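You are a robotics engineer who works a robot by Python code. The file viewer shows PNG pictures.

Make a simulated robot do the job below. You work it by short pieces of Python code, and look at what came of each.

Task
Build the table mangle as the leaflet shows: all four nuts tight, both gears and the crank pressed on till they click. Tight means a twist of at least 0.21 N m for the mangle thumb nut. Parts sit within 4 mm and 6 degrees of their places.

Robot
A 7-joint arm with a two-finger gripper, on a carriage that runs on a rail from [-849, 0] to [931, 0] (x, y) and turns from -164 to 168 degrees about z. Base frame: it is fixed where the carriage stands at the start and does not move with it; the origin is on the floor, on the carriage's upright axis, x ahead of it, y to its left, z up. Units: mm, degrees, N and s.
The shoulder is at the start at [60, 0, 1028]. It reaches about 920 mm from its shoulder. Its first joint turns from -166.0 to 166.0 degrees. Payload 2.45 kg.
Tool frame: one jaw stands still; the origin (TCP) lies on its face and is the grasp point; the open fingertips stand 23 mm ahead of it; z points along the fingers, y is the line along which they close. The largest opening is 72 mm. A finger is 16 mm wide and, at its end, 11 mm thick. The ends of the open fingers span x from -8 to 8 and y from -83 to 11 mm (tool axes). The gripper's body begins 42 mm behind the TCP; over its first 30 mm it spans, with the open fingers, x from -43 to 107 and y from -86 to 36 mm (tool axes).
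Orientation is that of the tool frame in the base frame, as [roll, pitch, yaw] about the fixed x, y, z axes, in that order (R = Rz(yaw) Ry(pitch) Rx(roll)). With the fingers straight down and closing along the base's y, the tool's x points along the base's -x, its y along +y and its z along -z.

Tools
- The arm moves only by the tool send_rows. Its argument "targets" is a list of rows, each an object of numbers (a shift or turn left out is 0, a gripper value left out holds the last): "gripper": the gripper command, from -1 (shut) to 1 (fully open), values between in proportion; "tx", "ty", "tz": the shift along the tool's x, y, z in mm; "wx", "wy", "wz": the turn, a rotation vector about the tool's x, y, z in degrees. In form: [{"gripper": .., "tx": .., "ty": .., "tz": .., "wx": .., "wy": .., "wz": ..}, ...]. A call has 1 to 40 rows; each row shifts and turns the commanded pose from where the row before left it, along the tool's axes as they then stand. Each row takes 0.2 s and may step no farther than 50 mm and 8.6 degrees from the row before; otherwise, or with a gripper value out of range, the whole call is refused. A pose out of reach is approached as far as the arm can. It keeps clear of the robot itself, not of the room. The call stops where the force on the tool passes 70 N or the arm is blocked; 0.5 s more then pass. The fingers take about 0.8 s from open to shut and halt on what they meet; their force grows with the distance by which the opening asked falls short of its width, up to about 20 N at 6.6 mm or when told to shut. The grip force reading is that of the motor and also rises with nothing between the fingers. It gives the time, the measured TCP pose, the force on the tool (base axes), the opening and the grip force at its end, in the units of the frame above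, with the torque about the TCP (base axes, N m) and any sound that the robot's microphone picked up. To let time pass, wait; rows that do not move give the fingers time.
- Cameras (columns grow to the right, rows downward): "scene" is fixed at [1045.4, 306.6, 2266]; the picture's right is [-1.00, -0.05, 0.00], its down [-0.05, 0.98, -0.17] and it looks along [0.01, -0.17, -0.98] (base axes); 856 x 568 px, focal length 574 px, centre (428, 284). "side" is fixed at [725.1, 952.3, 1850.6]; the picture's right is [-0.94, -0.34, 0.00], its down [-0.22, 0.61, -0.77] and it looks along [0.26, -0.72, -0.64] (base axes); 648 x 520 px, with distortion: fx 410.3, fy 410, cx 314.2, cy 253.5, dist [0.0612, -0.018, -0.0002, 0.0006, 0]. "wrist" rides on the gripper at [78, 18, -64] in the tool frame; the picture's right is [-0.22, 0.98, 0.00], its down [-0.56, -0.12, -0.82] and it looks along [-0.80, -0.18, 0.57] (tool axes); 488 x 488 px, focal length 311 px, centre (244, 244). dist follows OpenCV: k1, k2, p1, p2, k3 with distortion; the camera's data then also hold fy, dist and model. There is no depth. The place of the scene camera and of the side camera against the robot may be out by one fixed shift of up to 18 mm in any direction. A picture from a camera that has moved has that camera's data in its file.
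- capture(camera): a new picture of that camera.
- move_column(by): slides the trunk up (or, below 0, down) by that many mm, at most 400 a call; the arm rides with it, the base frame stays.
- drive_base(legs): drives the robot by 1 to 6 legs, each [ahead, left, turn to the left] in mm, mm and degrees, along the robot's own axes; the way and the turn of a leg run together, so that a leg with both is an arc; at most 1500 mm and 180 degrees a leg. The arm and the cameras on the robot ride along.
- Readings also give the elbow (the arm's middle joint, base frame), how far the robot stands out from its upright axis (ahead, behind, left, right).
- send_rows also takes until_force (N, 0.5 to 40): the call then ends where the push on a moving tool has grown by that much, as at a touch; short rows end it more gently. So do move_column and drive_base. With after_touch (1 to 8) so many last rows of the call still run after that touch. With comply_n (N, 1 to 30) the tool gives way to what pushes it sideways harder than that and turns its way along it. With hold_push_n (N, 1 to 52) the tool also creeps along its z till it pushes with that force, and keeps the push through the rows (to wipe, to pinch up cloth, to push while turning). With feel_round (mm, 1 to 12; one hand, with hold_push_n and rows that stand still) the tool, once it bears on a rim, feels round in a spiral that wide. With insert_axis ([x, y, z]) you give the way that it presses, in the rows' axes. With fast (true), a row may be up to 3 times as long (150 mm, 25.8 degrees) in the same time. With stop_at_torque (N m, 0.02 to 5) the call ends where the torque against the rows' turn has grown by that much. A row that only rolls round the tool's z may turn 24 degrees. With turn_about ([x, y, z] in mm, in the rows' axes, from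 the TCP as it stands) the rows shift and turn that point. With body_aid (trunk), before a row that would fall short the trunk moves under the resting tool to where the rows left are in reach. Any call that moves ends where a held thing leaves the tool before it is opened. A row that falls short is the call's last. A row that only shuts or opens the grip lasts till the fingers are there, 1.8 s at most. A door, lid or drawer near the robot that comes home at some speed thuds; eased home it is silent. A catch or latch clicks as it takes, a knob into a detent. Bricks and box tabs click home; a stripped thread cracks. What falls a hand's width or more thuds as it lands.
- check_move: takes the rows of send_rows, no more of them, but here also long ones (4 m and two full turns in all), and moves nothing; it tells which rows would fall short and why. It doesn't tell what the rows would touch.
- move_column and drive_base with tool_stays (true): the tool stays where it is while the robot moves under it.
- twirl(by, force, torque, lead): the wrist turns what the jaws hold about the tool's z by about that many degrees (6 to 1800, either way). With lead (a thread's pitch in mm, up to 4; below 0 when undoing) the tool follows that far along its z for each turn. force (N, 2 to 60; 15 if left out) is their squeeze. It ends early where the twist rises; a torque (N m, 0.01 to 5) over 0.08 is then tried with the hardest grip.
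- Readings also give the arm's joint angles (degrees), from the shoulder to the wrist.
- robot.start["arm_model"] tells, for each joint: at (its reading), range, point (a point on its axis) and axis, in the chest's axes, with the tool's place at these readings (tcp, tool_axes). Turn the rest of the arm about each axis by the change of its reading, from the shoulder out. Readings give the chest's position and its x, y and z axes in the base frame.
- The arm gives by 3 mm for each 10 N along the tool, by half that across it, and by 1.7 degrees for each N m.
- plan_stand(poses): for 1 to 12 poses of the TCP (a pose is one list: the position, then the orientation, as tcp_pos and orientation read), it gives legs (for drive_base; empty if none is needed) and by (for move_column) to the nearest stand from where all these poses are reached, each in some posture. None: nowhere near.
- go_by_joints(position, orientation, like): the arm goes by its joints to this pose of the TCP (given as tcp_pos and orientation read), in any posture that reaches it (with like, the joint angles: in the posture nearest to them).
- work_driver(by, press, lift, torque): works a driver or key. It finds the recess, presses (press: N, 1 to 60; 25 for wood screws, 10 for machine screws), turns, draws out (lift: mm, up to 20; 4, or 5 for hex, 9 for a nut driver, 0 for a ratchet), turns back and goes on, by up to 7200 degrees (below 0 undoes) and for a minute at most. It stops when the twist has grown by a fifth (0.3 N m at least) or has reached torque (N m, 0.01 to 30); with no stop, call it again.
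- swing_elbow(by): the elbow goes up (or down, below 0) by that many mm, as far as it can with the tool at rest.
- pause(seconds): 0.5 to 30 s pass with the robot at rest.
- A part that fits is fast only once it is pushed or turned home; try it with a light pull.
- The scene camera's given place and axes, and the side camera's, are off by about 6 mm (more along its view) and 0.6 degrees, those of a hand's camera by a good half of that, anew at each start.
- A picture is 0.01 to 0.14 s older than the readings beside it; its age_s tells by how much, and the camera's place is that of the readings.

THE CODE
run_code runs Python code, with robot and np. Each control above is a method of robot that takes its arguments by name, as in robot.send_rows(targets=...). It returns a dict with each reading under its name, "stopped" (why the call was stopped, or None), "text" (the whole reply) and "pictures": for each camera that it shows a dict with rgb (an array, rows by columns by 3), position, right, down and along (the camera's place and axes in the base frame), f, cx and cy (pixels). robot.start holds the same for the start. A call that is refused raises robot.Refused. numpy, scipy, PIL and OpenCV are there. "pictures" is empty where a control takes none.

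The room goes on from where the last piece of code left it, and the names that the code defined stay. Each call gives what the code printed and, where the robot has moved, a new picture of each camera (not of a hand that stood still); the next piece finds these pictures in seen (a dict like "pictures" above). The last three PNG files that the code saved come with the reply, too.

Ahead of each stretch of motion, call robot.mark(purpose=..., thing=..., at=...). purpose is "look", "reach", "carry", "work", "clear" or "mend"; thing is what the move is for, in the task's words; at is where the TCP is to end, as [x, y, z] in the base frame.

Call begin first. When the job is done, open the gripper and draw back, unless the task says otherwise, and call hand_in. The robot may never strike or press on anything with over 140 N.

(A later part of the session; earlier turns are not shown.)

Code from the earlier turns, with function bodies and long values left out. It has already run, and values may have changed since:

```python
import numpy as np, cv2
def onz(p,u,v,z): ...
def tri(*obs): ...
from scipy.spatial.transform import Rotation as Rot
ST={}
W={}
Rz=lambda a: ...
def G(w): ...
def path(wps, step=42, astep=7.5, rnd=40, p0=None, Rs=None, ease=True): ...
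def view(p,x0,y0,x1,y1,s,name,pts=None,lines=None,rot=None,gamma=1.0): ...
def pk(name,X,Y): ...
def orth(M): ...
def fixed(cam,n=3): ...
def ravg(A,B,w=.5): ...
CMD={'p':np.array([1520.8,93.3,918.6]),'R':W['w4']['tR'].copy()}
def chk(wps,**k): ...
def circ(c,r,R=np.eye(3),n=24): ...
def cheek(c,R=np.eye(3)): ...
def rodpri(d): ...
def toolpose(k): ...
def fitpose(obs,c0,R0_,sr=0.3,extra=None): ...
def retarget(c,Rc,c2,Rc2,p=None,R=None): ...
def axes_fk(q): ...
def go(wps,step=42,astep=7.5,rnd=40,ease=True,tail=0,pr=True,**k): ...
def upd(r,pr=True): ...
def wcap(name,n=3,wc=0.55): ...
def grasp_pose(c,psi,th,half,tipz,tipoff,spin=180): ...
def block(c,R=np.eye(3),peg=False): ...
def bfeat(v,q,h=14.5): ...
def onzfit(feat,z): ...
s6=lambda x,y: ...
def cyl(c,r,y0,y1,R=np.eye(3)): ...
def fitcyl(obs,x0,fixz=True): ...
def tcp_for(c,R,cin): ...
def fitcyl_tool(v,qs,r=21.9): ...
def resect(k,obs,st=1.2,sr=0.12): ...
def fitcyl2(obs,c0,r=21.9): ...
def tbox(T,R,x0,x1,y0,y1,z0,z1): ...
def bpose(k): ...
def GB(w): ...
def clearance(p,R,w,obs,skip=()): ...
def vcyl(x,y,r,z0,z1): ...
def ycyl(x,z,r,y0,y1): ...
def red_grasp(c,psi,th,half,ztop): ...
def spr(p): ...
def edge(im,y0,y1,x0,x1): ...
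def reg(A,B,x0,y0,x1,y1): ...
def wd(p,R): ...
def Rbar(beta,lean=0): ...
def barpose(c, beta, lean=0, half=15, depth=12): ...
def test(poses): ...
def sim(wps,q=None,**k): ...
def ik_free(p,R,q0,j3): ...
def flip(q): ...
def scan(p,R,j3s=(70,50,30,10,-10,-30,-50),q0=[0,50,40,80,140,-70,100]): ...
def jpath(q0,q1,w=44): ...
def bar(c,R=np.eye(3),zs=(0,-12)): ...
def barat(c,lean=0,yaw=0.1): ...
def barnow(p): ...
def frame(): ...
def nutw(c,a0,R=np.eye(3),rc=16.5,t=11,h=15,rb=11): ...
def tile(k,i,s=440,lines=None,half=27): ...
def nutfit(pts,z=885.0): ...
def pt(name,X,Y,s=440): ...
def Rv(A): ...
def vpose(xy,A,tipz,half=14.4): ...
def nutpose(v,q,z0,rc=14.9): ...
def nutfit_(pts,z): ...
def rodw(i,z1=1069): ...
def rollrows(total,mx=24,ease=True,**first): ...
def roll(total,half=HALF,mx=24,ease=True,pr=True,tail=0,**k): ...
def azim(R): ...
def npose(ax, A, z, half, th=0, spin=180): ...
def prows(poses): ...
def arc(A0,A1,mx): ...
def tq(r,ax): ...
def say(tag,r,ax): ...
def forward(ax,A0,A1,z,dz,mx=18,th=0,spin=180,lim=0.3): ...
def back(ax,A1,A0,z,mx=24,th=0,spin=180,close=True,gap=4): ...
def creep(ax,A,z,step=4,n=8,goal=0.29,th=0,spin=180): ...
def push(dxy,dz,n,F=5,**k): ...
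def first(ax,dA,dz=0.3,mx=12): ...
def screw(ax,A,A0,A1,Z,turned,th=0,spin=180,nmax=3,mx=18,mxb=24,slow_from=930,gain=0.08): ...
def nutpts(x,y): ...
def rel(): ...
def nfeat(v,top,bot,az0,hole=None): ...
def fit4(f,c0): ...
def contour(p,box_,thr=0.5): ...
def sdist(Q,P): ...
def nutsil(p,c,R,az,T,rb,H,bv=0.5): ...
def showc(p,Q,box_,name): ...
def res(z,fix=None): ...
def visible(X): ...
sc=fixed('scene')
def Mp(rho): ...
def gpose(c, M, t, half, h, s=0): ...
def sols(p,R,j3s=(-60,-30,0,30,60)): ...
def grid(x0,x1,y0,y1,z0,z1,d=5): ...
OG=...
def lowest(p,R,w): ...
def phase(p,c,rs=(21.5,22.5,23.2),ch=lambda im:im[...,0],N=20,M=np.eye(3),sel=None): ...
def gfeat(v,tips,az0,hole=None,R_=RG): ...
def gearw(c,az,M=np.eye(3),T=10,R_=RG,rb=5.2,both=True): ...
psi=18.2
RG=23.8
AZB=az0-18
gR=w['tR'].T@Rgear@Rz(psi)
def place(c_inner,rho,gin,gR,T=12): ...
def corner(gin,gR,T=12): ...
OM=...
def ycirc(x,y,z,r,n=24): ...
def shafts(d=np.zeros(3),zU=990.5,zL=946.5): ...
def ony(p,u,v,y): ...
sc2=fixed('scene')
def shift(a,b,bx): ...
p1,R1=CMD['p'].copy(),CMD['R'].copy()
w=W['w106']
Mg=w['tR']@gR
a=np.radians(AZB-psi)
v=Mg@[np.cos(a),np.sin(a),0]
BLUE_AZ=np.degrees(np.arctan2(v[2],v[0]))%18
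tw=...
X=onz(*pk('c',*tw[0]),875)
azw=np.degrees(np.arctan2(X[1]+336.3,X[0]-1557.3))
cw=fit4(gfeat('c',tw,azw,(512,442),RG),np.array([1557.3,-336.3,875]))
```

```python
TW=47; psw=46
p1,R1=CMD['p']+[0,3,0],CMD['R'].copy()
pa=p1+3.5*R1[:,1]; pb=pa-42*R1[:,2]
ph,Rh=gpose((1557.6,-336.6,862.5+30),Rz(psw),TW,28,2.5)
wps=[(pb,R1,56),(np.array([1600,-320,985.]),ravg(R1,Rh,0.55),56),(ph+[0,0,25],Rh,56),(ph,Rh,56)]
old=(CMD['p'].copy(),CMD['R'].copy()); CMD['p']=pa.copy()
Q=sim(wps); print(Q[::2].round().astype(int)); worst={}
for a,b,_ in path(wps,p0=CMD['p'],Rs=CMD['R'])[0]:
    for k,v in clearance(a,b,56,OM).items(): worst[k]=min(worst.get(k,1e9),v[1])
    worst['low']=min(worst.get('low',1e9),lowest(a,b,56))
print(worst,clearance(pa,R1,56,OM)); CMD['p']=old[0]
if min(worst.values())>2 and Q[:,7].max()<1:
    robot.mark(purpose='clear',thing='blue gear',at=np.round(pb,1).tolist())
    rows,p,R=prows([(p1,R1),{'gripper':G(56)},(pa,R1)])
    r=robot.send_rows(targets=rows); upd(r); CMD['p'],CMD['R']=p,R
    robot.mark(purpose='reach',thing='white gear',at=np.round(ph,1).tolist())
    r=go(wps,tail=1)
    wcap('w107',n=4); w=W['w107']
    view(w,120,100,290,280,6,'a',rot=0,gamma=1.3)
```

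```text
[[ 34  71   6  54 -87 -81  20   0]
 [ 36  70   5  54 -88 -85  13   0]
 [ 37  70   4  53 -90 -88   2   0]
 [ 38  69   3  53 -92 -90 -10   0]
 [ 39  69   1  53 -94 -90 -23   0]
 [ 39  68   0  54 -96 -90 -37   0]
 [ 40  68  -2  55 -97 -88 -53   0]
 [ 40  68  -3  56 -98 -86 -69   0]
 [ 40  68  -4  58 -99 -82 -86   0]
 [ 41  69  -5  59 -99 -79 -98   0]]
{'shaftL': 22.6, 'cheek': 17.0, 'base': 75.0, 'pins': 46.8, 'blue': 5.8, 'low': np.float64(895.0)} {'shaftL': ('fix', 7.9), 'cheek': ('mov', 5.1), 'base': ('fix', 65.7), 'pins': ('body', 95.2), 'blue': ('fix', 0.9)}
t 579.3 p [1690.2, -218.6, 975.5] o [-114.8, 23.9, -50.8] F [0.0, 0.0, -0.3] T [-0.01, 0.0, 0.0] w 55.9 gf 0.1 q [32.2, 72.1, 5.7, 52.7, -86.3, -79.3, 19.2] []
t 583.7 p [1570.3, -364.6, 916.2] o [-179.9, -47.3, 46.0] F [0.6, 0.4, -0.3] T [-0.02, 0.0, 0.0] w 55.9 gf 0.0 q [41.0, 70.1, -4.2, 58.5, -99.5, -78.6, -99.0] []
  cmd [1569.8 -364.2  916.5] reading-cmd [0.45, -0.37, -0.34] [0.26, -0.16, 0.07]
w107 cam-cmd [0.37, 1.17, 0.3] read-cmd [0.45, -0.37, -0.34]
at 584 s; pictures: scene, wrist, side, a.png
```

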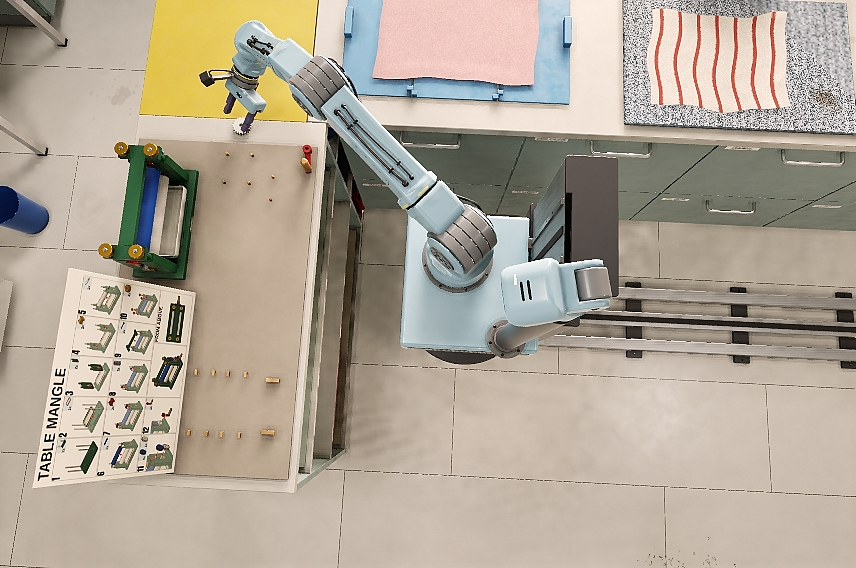

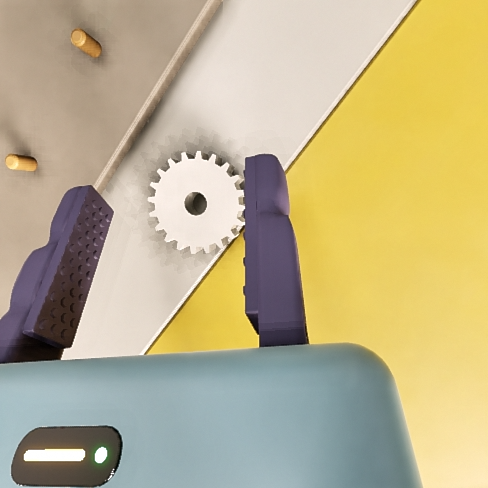

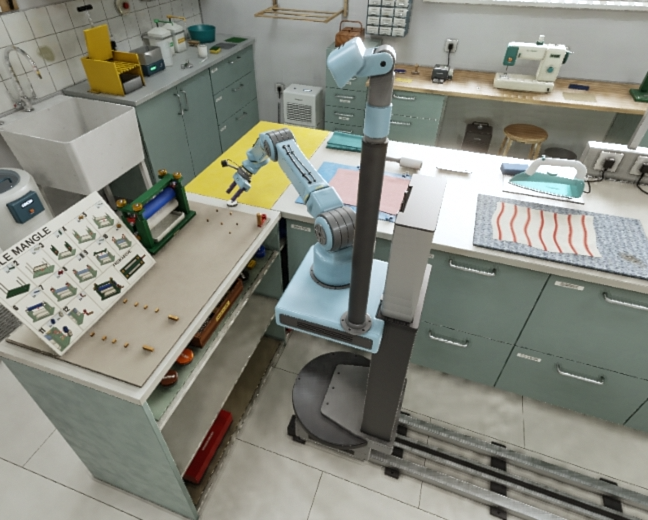

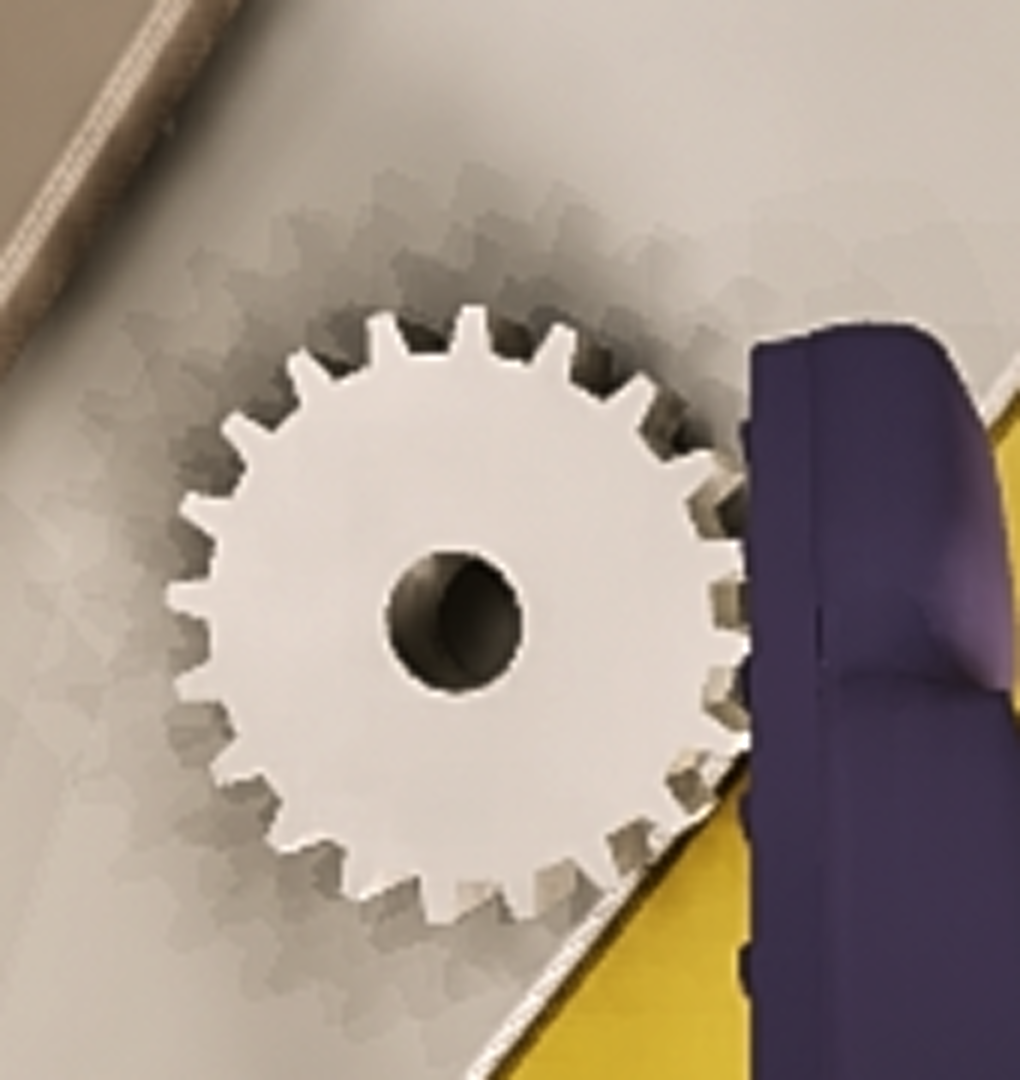

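```python
RG=23.6
tw2=[(712,458),(645,380),(563,328),(473,306),(381,314),(298,354),(228,420),(184,503),(167,596),(178,691),(217,777),(276,848),(352,897),(441,922),(528,918),(610,883)]
X=onz(*pk('a',*tw2[0]),875); azw=np.degrees(np.arctan2(X[1]+336.6,X[0]-1557.6)); print(azw)
cw=fit4(gfeat('a',tw2,azw,(455,621),RG),np.array([1557.6,-336.6,875])); print(cw,w['position'])
cw16=fit4(gfeat('c',tw,-96.36,(512,442),RG),np.array([1557.3,-336.3,875])); print(cw16)
print('tri',tri([pk('a',455,621),pk('c',512,442),pk('d',510,445)]))
for z in (855,858,861,864,867): print(z,'yellow',onz(*pk('a',505,1078),z)[1].round(1),onz(*pk('a',745,790),z)[1].round(1),'|',onz(*pk('c',96,0),z)[1].round(1),onz(*pk('c',338,880),z)[1].round(1),' bench',onz(*pk('a',492,1078),z)[1].round(1),onz(*pk('c',128,0),z)[1].round(1))
```

```text
-23.33691243063155
res [-0.0, -0.2, 0.6, -0.0, 0.4, -0.0, -0.1, -0.0, -0.4, 0.3, -0.6, 0.3, 0.0, 0.1, 0.1, 0.1, 0.2, 0.0, 0.2, -0.2, -0.2, -0.2, -0.2, -0.2, -0.1, 0.0, -0.4, -0.1, 0.1, -0.1, 0.5, 0.2, -0.0, 0.2] rot [ 2.3 -0.  -0.1]
[1556.1 -336.4  872.1] [1586.6 -370.7 1011.6]
res [-0.1, -0.2, -0.3, -0.2, 0.2, -0.2, 0.4, 0.1, 0.2, -0.0, -0.3, 0.1, -0.2, 0.3, -0.5, -0.4, -0.1, -0.2, 0.3, -0.1, 0.1, 0.3, 0.1, 0.1, 0.0, 0.0, 0.3, 0.0, -0.1, -0.5, 0.1, -0.2, -0.2, -0.1, -0.0, 0.6, -0.3, 0.4, 0.4, 0.4, 0.0, -0.1] rot [ 3.2 -0.1  0.2]
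[1557.4 -336.4  871.3]
Traceback (most recent call last):
  File "code220", line 6, in <module>
    print('tri',tri([pk('a',455,621),pk('c',512,442),pk('d',510,445)]))
                ~~~^^^^^^^^^^^^^^^^^^^^^^^^^^^^^^^^^^^^^^^^^^^^^^^^^^^
  File "code2", line 28, in tri
    o,d=ray(p,u,v); M=np.eye(3)-np.outer(d,d); A+=M;b+=M@o;R.append((M,o))
        ~~~^^^^^^^
  File "code2", line 13, in ray
    else: xy=((u-p['cx'])/p['f'],(v-p['cy'])/p['f'])
                 ~^^^^^^
TypeError: tuple indices must be integers or slices, not str
at 584 s; pictures: none, as the robot has not moved
```

```python
print('tri',tri(pk('a',455,621),pk('c',512,442),pk('d',510,445)))
for z in (855,858,861,864,867): print(z,'yellow',onz(*pk('a',505,1078),z)[1].round(1),onz(*pk('a',745,790),z)[1].round(1),'|',onz(*pk('c',96,0),z)[1].round(1),onz(*pk('c',338,880),z)[1].round(1),' bench',onz(*pk('a',492,1078),z)[1].round(1),onz(*pk('c',128,0),z)[1].round(1))
```

```text
tri (array([1556.6, -336.2,  873. ]), [0.4, 0.4, 0.1])
855 yellow -359.8 -361.0 | -361.7 -362.2  bench -358.9 -359.7
858 yellow -360.0 -361.2 | -360.6 -361.0  bench -359.1 -358.5
861 yellow -360.2 -361.3 | -359.4 -359.8  bench -359.3 -357.4
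864 yellow -360.4 -361.5 | -358.2 -358.7  bench -359.6 -356.2
867 yellow -360.6 -361.7 | -357.0 -357.5  bench -359.8 -355.1
at 584 s; pictures: none, as the robot has not moved
```

```python
off=CMD['p']-w['tp']; AZW=azw+2.3
cg0=np.array([1556.3,-336.4,860.8])
pg,Rg=gpose(cg0+off,Rz(psw),TW,26.5,2.6,s=0.7); pg2,_=gpose(cg0+off,Rz(psw),TW,21.0,2.6,s=0.7)
robot.mark(purpose='reach',thing='white gear',at=np.round(pg2,1).tolist())
r=go([(pg+[0,0,14],Rg)],ease=False,pr=False)
r=go([(pg,Rg)],until_force=4)
if not r['stopped']:
    rows,p,R=prows([(pg2,Rg),{'gripper':-1.0}])
    r=robot.send_rows(targets=rows); upd(r); CMD['p'],CMD['R']=p,R
wcap('w108',n=4); w=W['w108']
view(w,100,110,270,280,6,'a',rot=0,gamma=1.3)
```

```text
t 585.3 p [1568.6, -361.1, 884.6] o [-179.8, -47.3, 46.0] F [-1.1, 0.4, -0.8] T [-0.02, 0.01, 0.05] w 55.9 gf 0.0 q [40.9, 73.1, -4.3, 57.9, -98.9, -77.0, -101.8] []
  cmd [1567.8 -362.6  885. ] reading-cmd [0.83, 1.52, -0.36] [0.31, -0.11, 0.15]
t 586.5 p [1564.6, -357.1, 884.0] o [179.8, -47.0, 46.4] F [0.4, -0.6, -0.3] T [0.0, 0.02, -0.02] w 41.4 gf 19.9 q [40.7, 72.1, -4.6, 60.3, -98.6, -75.8, -103.7] []
w108 cam-cmd [1.14, 1.43, 0.34] read-cmd [0.79, 1.7, -0.96]
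at 587 s; pictures: scene, wrist, side, a.png
```

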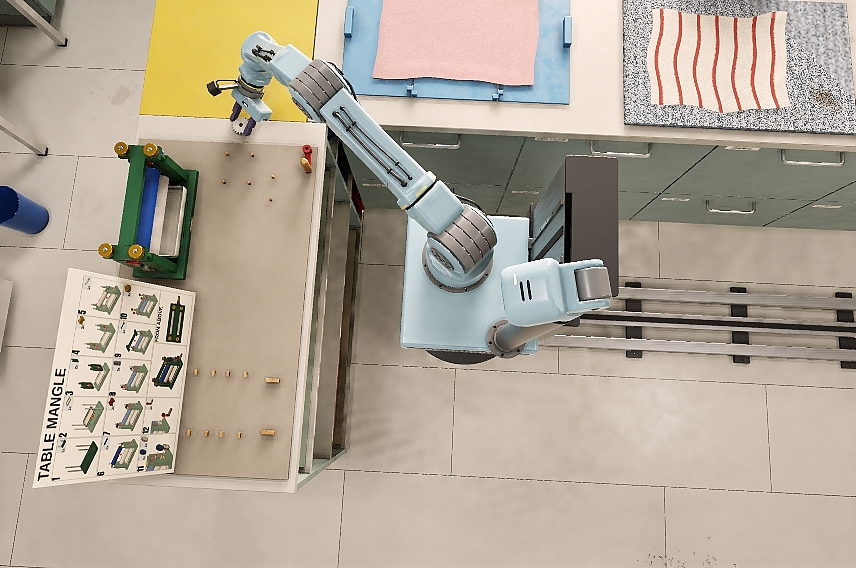

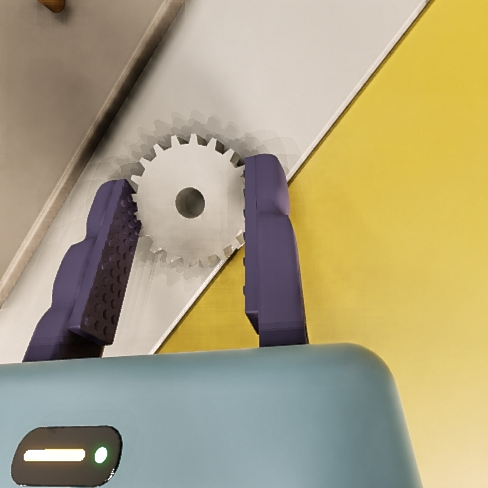

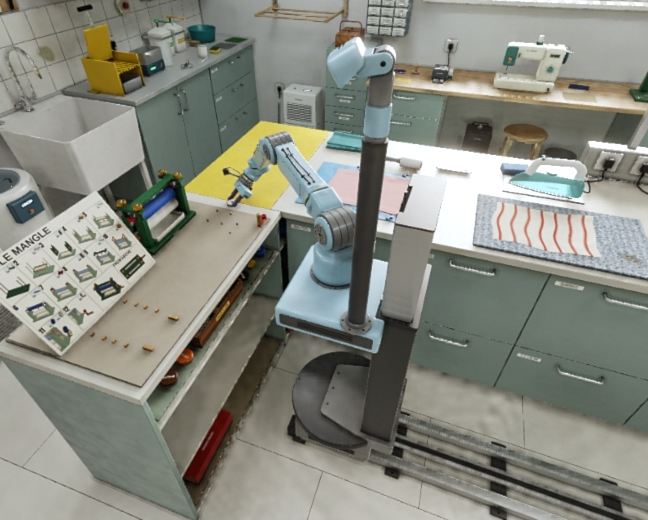

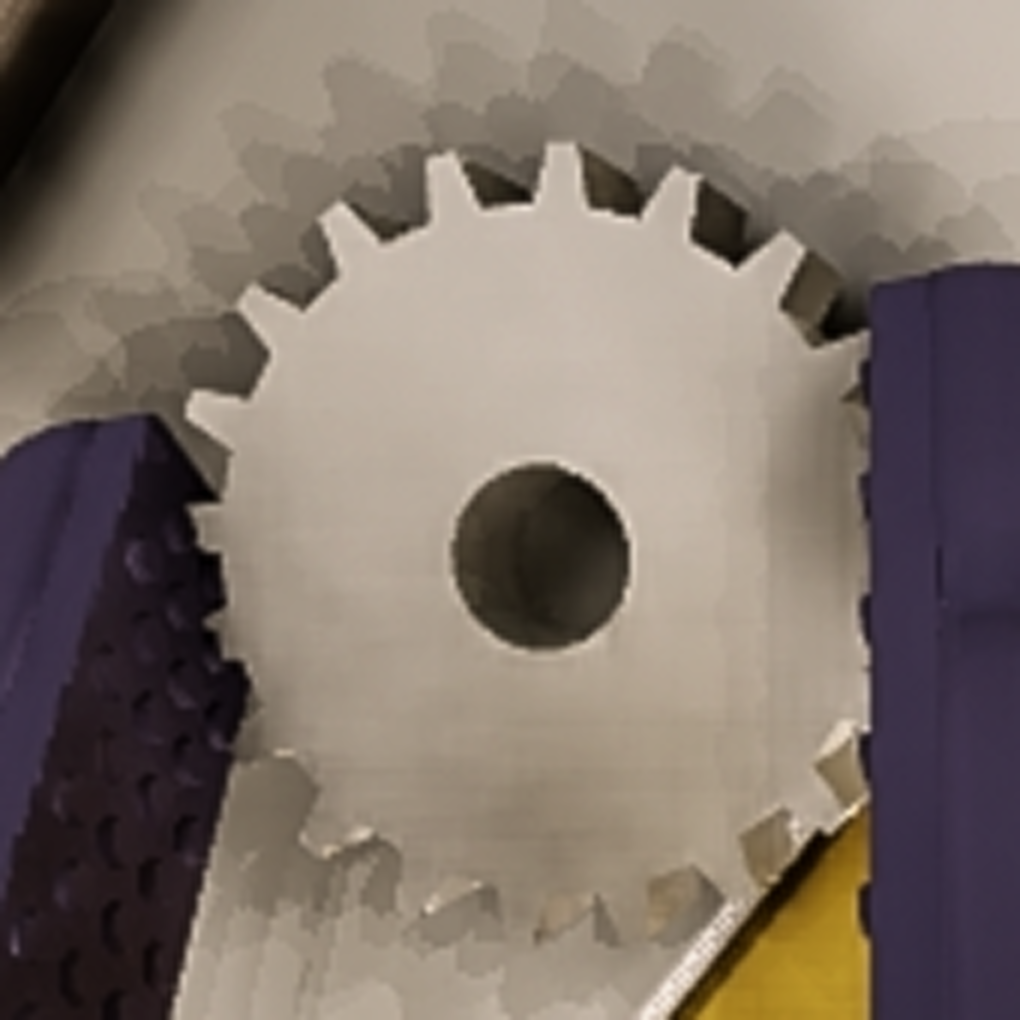

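```python
tw3=[(797,240),(686,170),(562,143),(441,155),(331,208),(246,294),(190,403),None,None,None,(310,846)]
cg,Rgear=fitpose(gfeat('a',tw3,AZW+18,(541,556),RG),np.array([1556.3,-336.4,872.8]),np.eye(3),sr=0.7)
print(cg,np.degrees(Rot.from_matrix(Rgear).as_rotvec()).round(1))
gin=w['tR'].T@(cg-w['tp']); gR=w['tR'].T@Rgear@Rz(psw); print(gin,corner(gin,gR))
o3=(W['w103'],150+636/5,38/5); o4=(W['w104'],150+540/4,50+230/4); o5=(W['w105'],110+687/4,60+117/4); o6=(W['w48'],370-418/8,200-520/8); o7=(W['w55'],370-432/8,180-560/8)
print(tri(o3,o4),tri(o3,o4,o5),tri(o3,o4,o6,o7))
SL=np.array([1710.2,-226.0,945.8])
RHO=52
pp,Rp=place(SL+[0,-6,0],RHO,gin,gR); print(wd(pp,Rp))
pg,Rg=CMD['p'].copy(),CMD['R'].copy()
wps=[(pg+[0,0,45],Rg),(np.array([1630,-315,960.]),ravg(Rg,Rp,0.62)),(pp+[-6,-18,3],Rp),(pp,Rp)]
Q=sim(wps); print(Q[::2].round().astype(int),Q[-1].round()); worst={}
for a,b,_ in path(wps,p0=CMD['p'],Rs=CMD['R'])[0]:
    for k,v in clearance(a,b,42,OM).items(): worst[k]=min(worst.get(k,1e9),v[1])
    print(lowest(a,b,42),wd(a,b),end=' | ')
print(worst); chk(wps)
```

```text
res px [-0.3, -0.1, 0.0, 0.1, 0.2, -0.2, -0.0, 0.1, 0.1, 0.1, -0.1, -0.0, 0.1, -0.1, -0.0, 0.1, 0.0, 0.2]
[1556.3 -336.7  872.8] [ 0.1  0.  -0.1]
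[ -1.9 -20.6  15.4] [  1.5 -20.6   2.5]
(array([1710.7, -224.5,  945.5]), [0.1, 0.1]) (array([1710.8, -224.4,  945.4]), [0.1, 0.1, 0.0]) (array([1710.6, -225.6,  945.7]), [0.4, 0.1, 0.4, 0.7])
727.8
[[  41   70   -5   62  -99  -77 -102    0]
 [  40   68   -5   61  -99  -79  -89    0]
 [  39   69   -5   57 -100  -81  -71    0]
 [  38   70   -5   54 -100  -84  -53    0]
 [  37   71   -5   50  -99  -87  -35    0]
 [  36   73   -4   45  -99  -90  -17    0]
 [  36   75   -3   41  -98  -92    0    0]
 [  35   77   -2   36  -97  -93   17    0]
 [  34   80   -1   30  -96  -95   34    0]
 [  33   85    0   23  -95  -96   52    0]
 [  31   83    0   27  -95  -92   52    0]] [ 31.  83.  -0.  27. -95. -92.  52.   0.]
882.9 667.8 | 897.8 667.3 | 905.7 670.1 | 911.2 674.3 | 913.6 678.7 | 915.5 683.0 | 917.7 687.2 | 920.0 691.5 | 922.6 695.8 | 925.1 700.1 | 927.2 704.3 | 928.7 708.3 | 929.7 712.0 | 929.6 715.5 | 927.9 718.8 | 925.7 721.9 | 917.8 725.1 | 906.7 728.0 | 896.2 731.0 | 890.6 730.3 | 888.9 727.8 | {'shaftL': 18.4, 'cheek': 39.0, 'base': 47.6, 'pins': 48.0, 'blue': 29.0}
21 every row is in reach
at 587 s; pictures: scene, wrist, side
```

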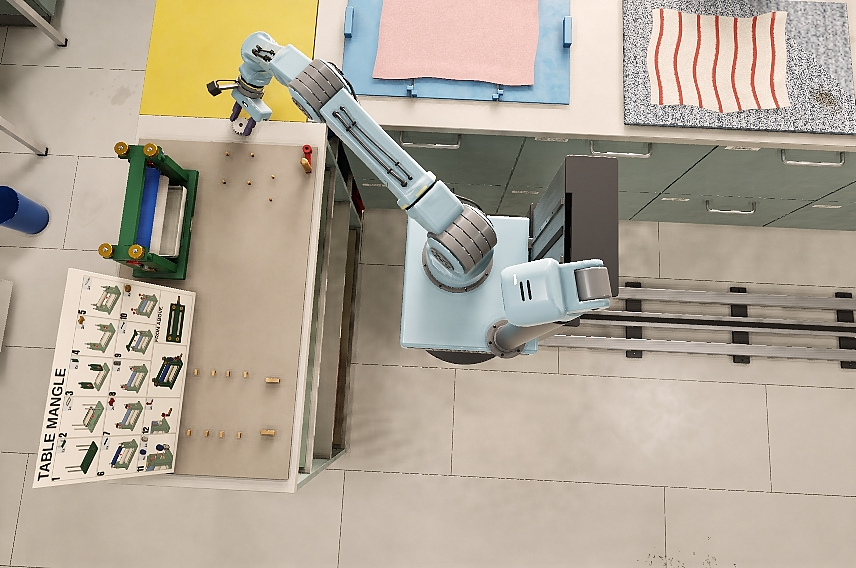

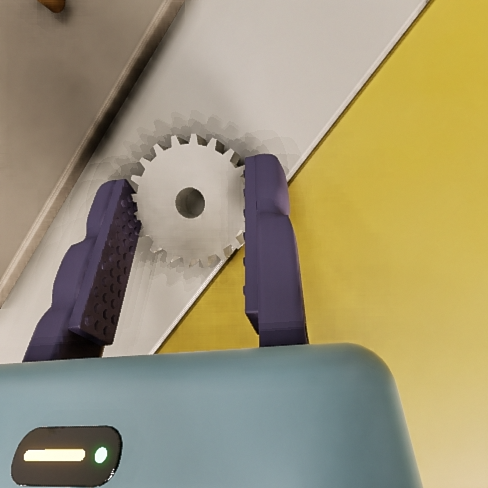

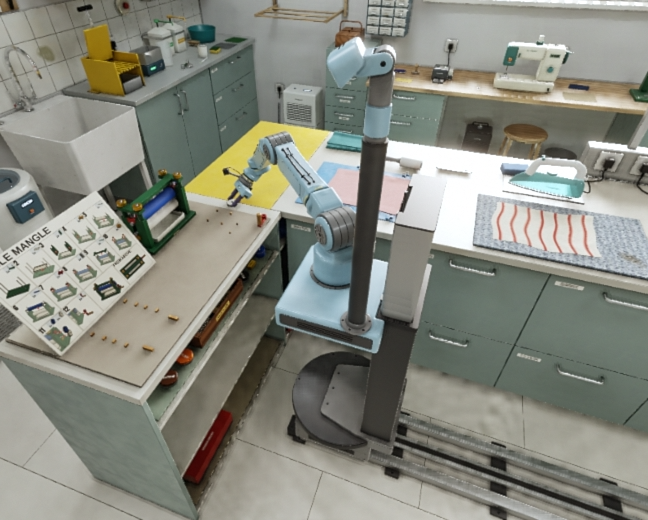

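```python
SL=np.array([1710.7,-225.0,945.6]); RHO=50
pp,Rp=place(SL+[0,-6,0],RHO,gin,gR)
wps=[(pg+[0,0,45],Rg),(np.array([1625,-312,960.]),ravg(Rg,Rp,0.62)),(pp+[-12,-15,5],Rp),(pp,Rp)]
print(max(wd(a,b) for a,b,_ in path(wps,p0=CMD['p'],Rs=CMD['R'])[0]))
robot.mark(purpose='carry',thing='white gear',at=np.round(pp,1).tolist())
r=go(wps,tail=2)
wcap('w109',n=4); w=W['w109']
cgw=w['tp']+w['tR']@gin; Mg=w['tR']@gR; print('inner',cgw-12*Mg[:,2],Mg[:,2].round(3).tolist())
view(w,60,100,300,340,4,'a',rot=0,gamma=0.8,lines=gearw(cgw,AZW-psw,Mg,T=12,rb=5.5,R_=RG,both=False))
view(w,165,177,215,227,18,'b',rot=0,gamma=0.6,lines=[ycirc(*SL,2.6),ycirc(SL[0],SL[1]+1.4,SL[2],4)])
view(w,165,177,215,227,18,'c',rot=0,gamma=0.6)
```

```text
725.2
t 591.0 p [1688.8, -254.7, 940.4] o [-130.3, 31.2, -58.2] F [-0.2, -0.5, 0.6] T [0.0, 0.02, 0.02] w 41.4 gf 19.7 q [31.0, 81.8, -1.0, 30.5, -93.2, -90.5, 47.7] ['mean force: [0.3, 0.17, -0.19]']
  cmd [1688.6 -255.   939.9] reading-cmd [0.19, 0.35, 0.51] [0.17, -0.39, 0.2]
w109 cam-cmd [0.28, 0.97, 0.46] read-cmd [0.19, 0.35, 0.51]
inner [1710.7 -230.6  946. ] [0.004, -1.0, -0.002]
at 591 s; pictures: scene, wrist, side, a.png, b.png, c.png
```

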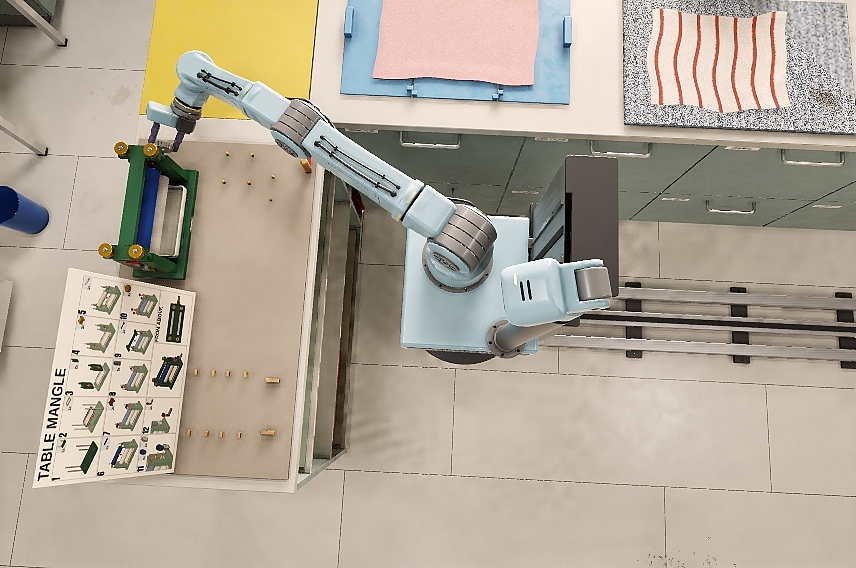

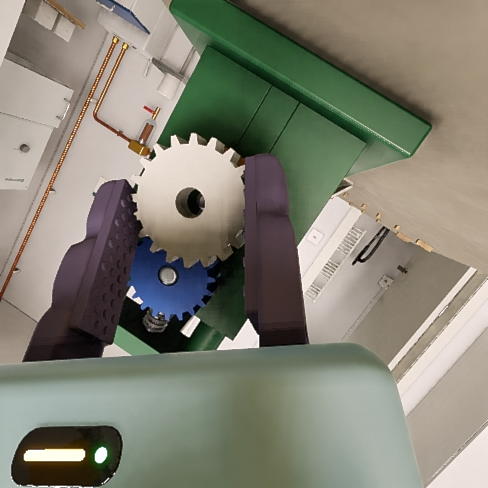

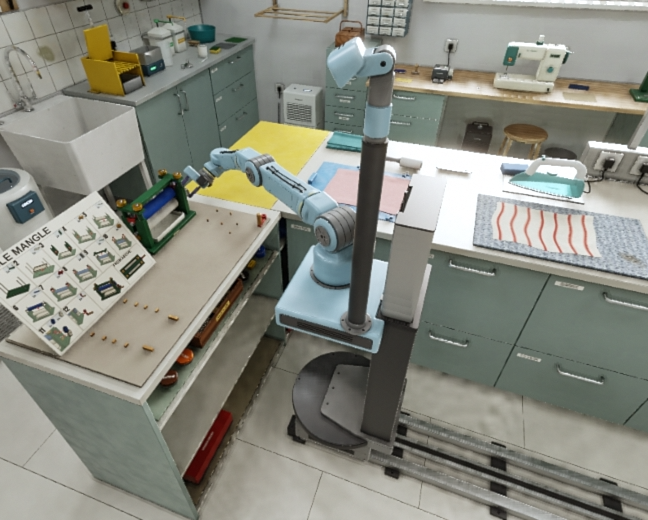

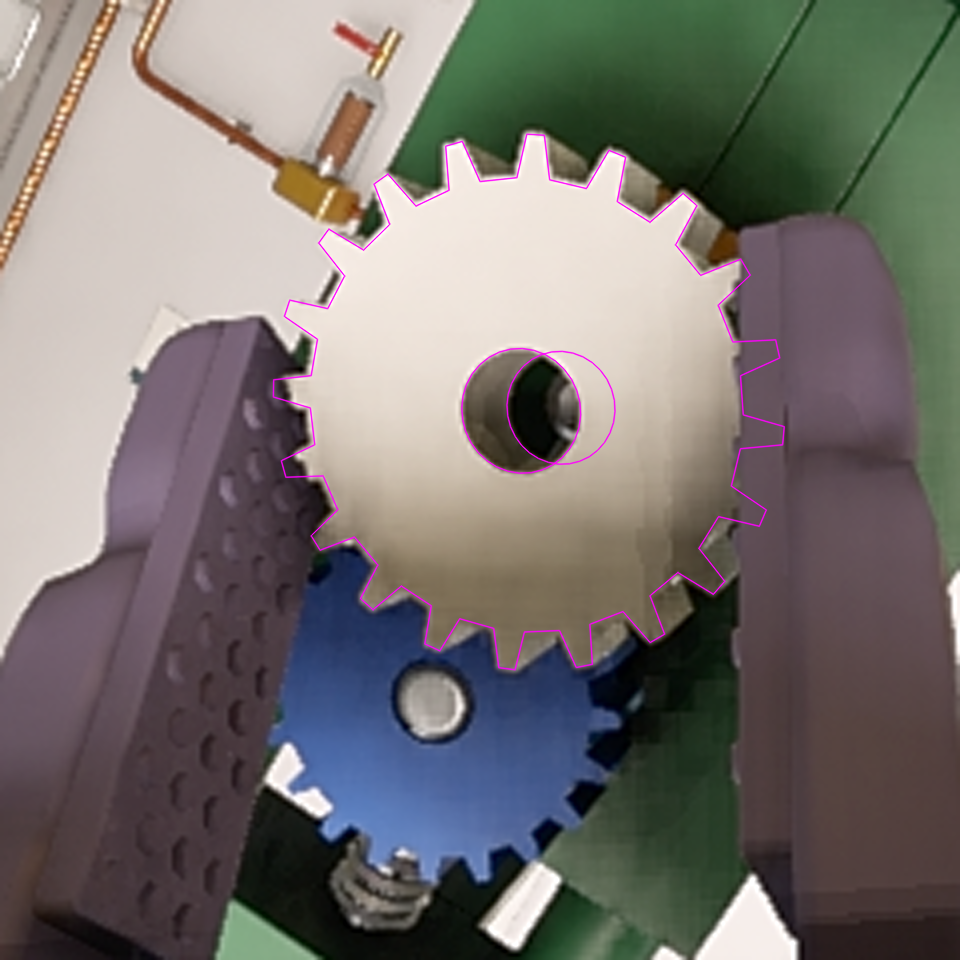

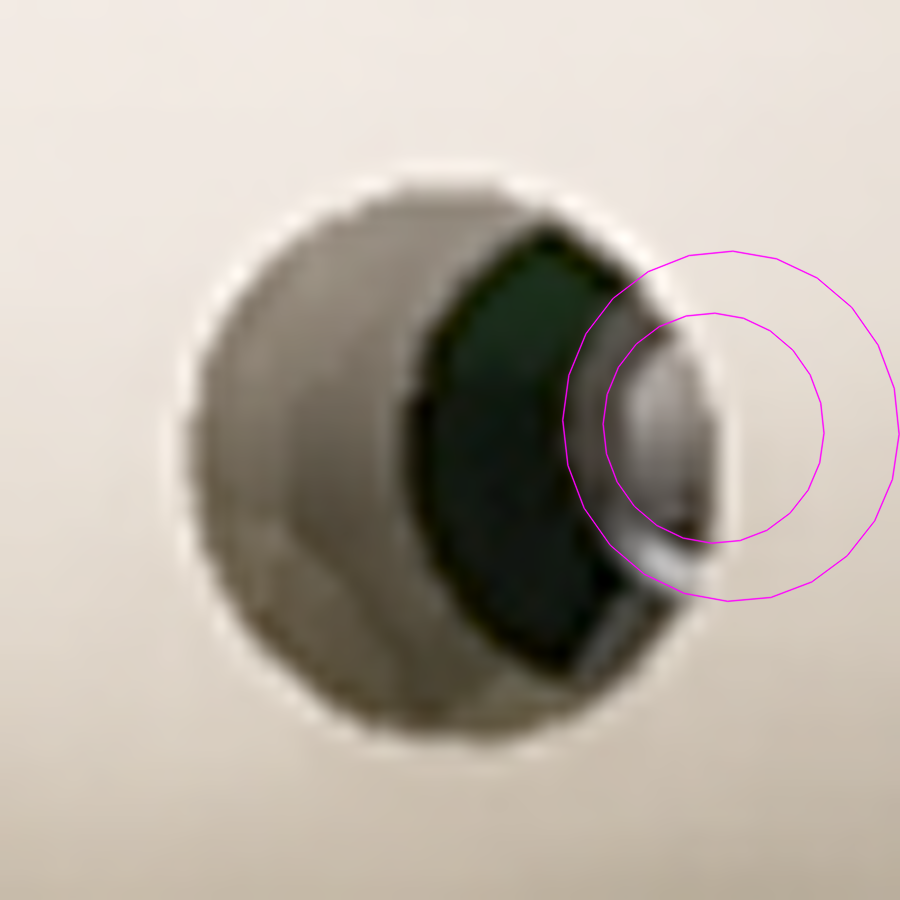

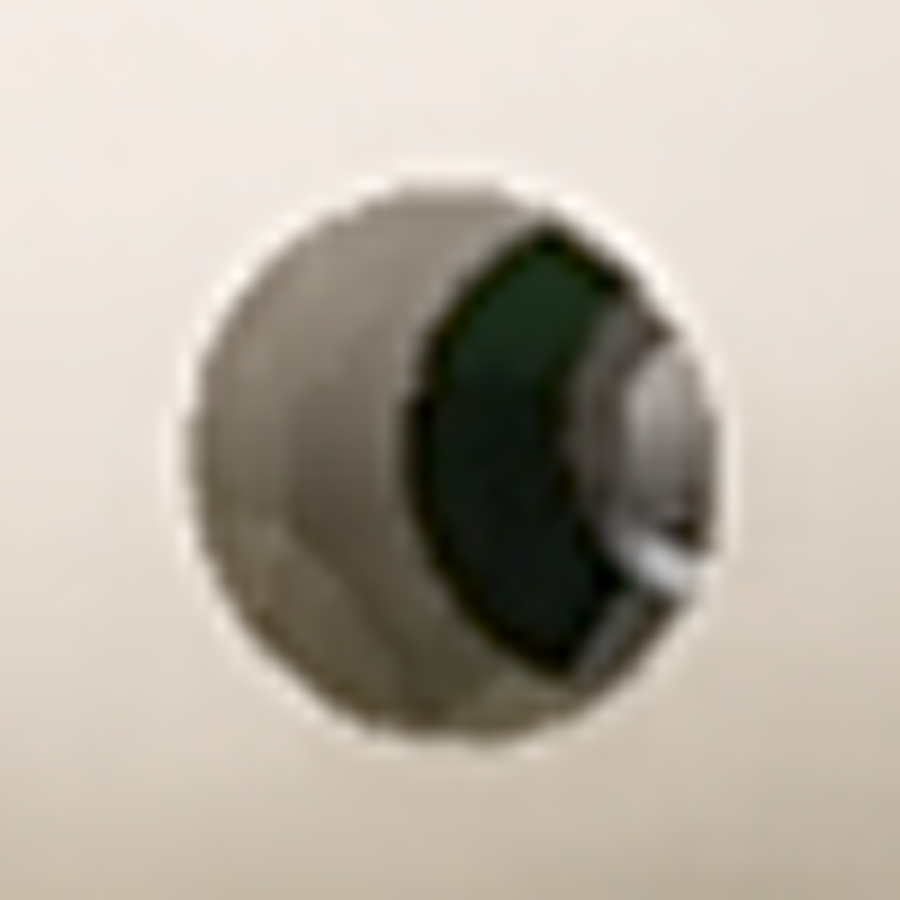

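```python
view(w,115,230,235,335,8,'a',rot=0,gamma=0.6,lines=gearw((1712,-207.5,990),BLUE_AZ,Mp(0),T=12,rb=5.5,R_=RG,both=False))
a=np.radians(AZW-psw); v=Mg@[np.cos(a),np.sin(a),0]; WH_AZ=np.degrees(np.arctan2(v[2],v[0]))%18; print('white',WH_AZ,'blue',BLUE_AZ)
```

```text
white 9.283031221671138 blue 10.196488952518294
at 591 s; pictures: a.png
```

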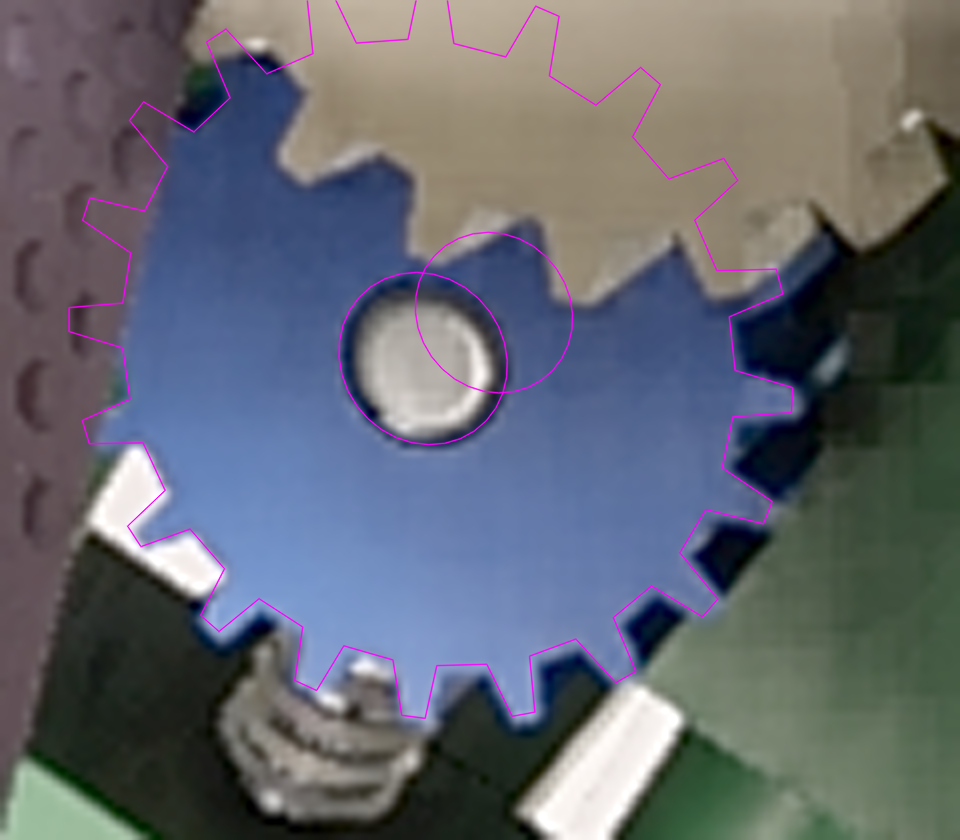

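```python
off=CMD['p']-w['tp']; dR=CMD['R']@w['tR'].T
SLc=SL+[-0.15,0,-0.1]
def wp(y,rho):
    p,R=place((SLc[0],y,SLc[2]),rho,gin,gR); return p+off,dR@R
wps=[wp(-224,51),wp(-219,54),wp(-214.5,58.5),wp(-210.5,62)]
print([wd(*a) for a in wps],clearance(*wp(-195.5,62),41.4,{k:OM[k] for k in('blue','base','cheek')}),lowest(*wp(-195.5,62),41.4)); chk(wps,step=5,astep=3,rnd=0,ease=False)
robot.mark(purpose='carry',thing='white gear',at=np.round(wps[-1][0],1).tolist())
r=go(wps,until_force=6,step=4,astep=2.5,rnd=0,ease=False,tail=1)
wcap('w110',n=4); w=W['w110']
cgw=w['tp']+w['tR']@gin; Mg=w['tR']@gR; print('inner',cgw-12*Mg[:,2],Mg[:,2].round(3).tolist())
view(w,90,110,290,350,4,'a',rot=0,gamma=0.7)
view(w,160,172,220,232,15,'b',rot=0,gamma=0.7,lines=[ycirc(*SL,2.6),ycirc(SL[0],SL[1]+1.4,SL[2],4)])
```

```text
[722.5, 724.1, 728.5, 732.3] {'blue': ('mov', 4.5), 'base': ('fix', 32.4), 'cheek': ('fix', 4.1)} 894.6
6 every row is in reach
t 593.0 p [1687.3, -234.4, 943.9] o [-143.7, 36.3, -65.7] F [0.0, -0.5, -0.2] T [-0.02, 0.01, 0.0] w 41.4 gf 19.9 q [28.3, 83.4, -3.1, 23.3, -96.6, -98.0, 66.4] []
  cmd [1687.7 -234.8  944.3] reading-cmd [-0.36, 0.43, -0.39] [-0.41, -0.49, 0.44]
w110 cam-cmd [0.89, 1.38, 0.65] read-cmd [-0.36, 0.43, -0.39]
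inner [1710.5 -210.3  945.2] [0.003, -1.0, 0.009]
at 593 s; pictures: scene, wrist, side, a.png, b.png
```

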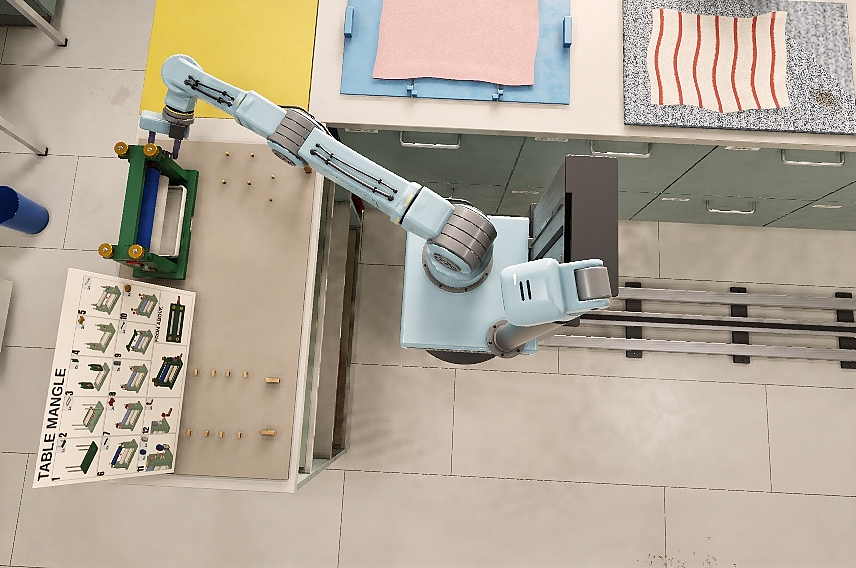

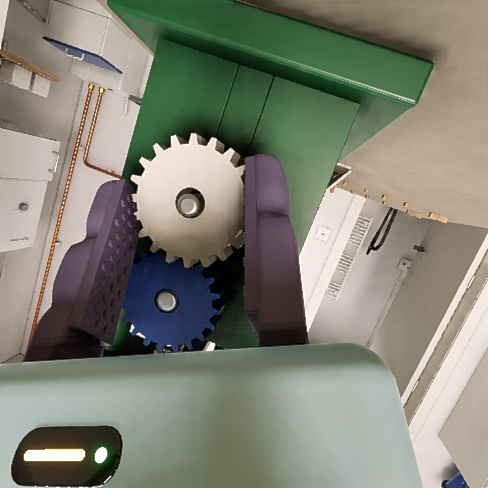

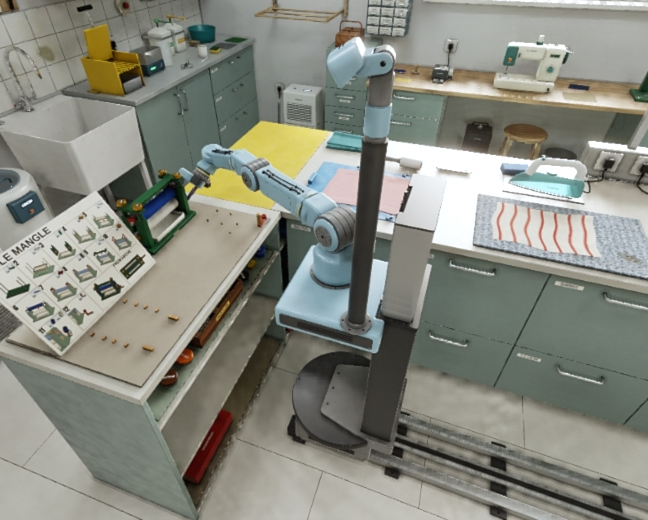

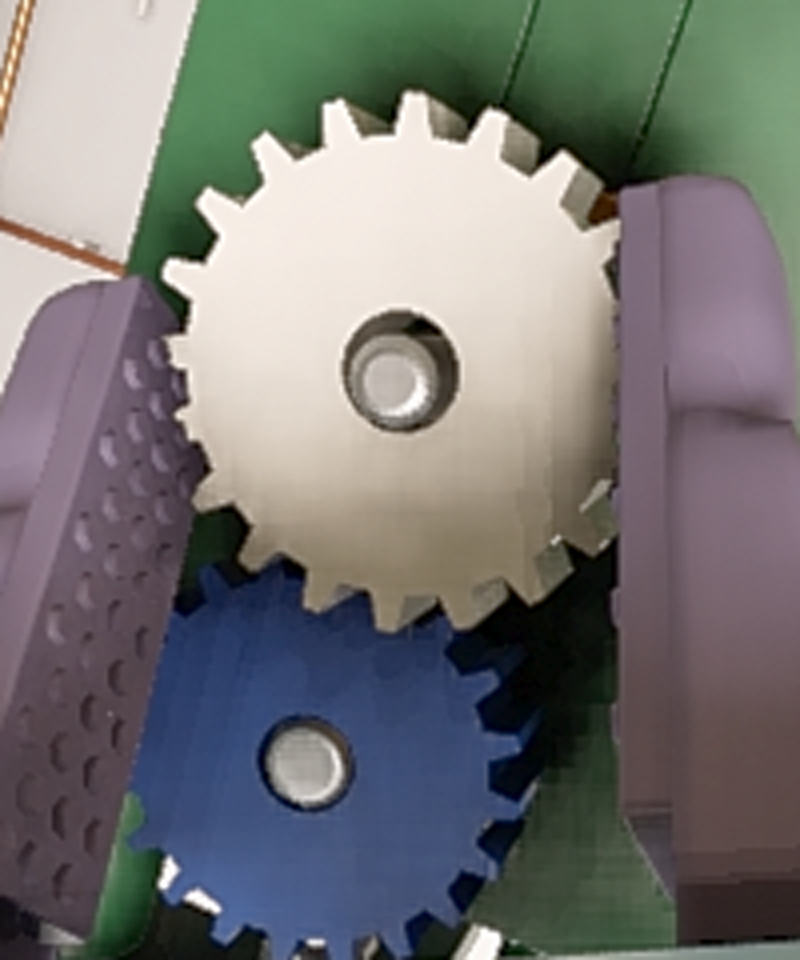

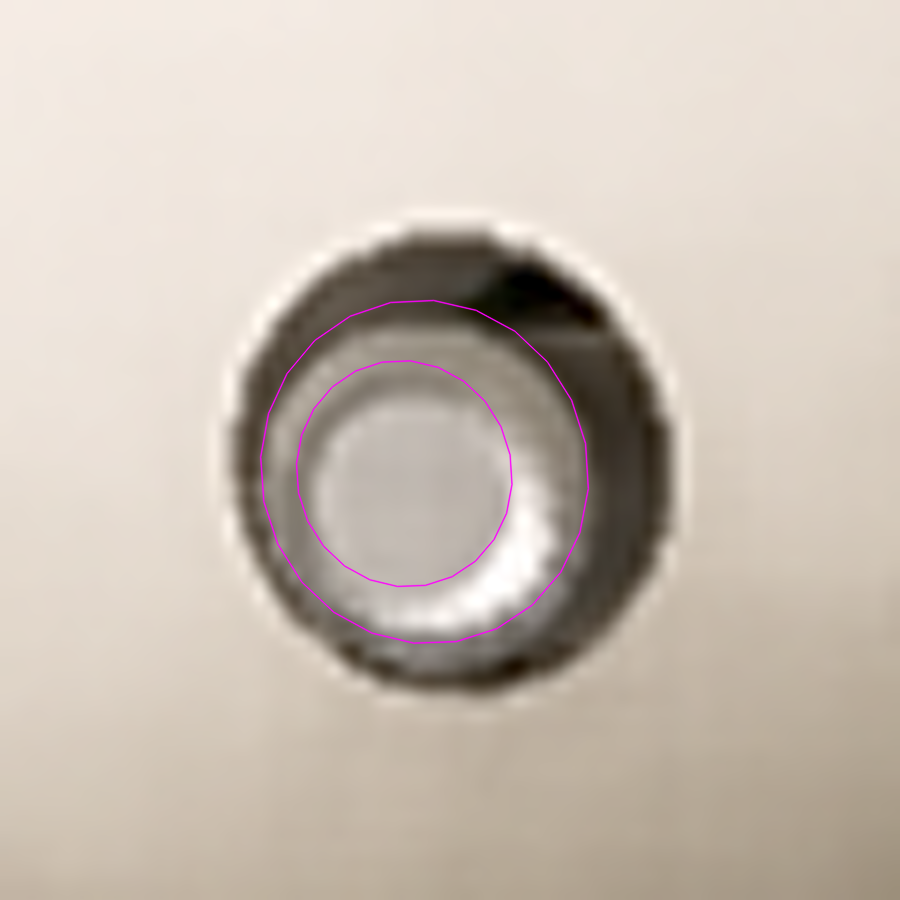

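```python
tL=ony(*pk('b',413,492),-225.0); ci=cgw-12*Mg[:,2]; d=(tL-ci)*[1,0,1]; print(tL,d)
p1,R1=CMD['p']+d,CMD['R'].copy()
robot.mark(purpose='work',thing='white gear',at=np.round(p1+[0,15,0],1).tolist())
r=go([(p1+[0,0.5,0],R1),(p1+[0,19.5,0],R1)],until_force=12,step=1.7,ease=False,rnd=0)
wcap('w111',n=4); w=W['w111']
cgw=w['tp']+w['tR']@gin; Mg=w['tR']@gR; print('inner',cgw-12*Mg[:,2])
view(w,90,110,290,350,4,'a',rot=0,gamma=0.7,lines=gearw(cgw,AZW-psw,Mg,T=12,rb=5.5,R_=RG,both=False)[:2])
```

```text
[1710.4 -225.   945.9] [-0.1 -0.   0.7]
t 594.9 p [1686.8, -230.7, 946.5] o [-143.9, 36.7, -66.5] F [-1.8, -3.0, -1.5] T [-0.07, 0.01, -0.02] w 41.4 gf 19.3 q [28.0, 81.8, -3.7, 26.6, -96.5, -96.3, 65.0] ["stopped in row 7: the force on the tool changed by as much as was asked; the commanded pose now lies on the row's line, as far along as the tool got"]
  cmd [1687.6 -230.7  945. ] reading-cmd [-0.75, 0.0, 1.49] [-0.12, -0.18, -0.24]
w111 cam-cmd [0.04, -0.61, 1.28] read-cmd [-0.75, 0.0, 1.49]
inner [1710.4 -207.   946.4]
at 595 s; pictures: scene, wrist, side, a.png
```

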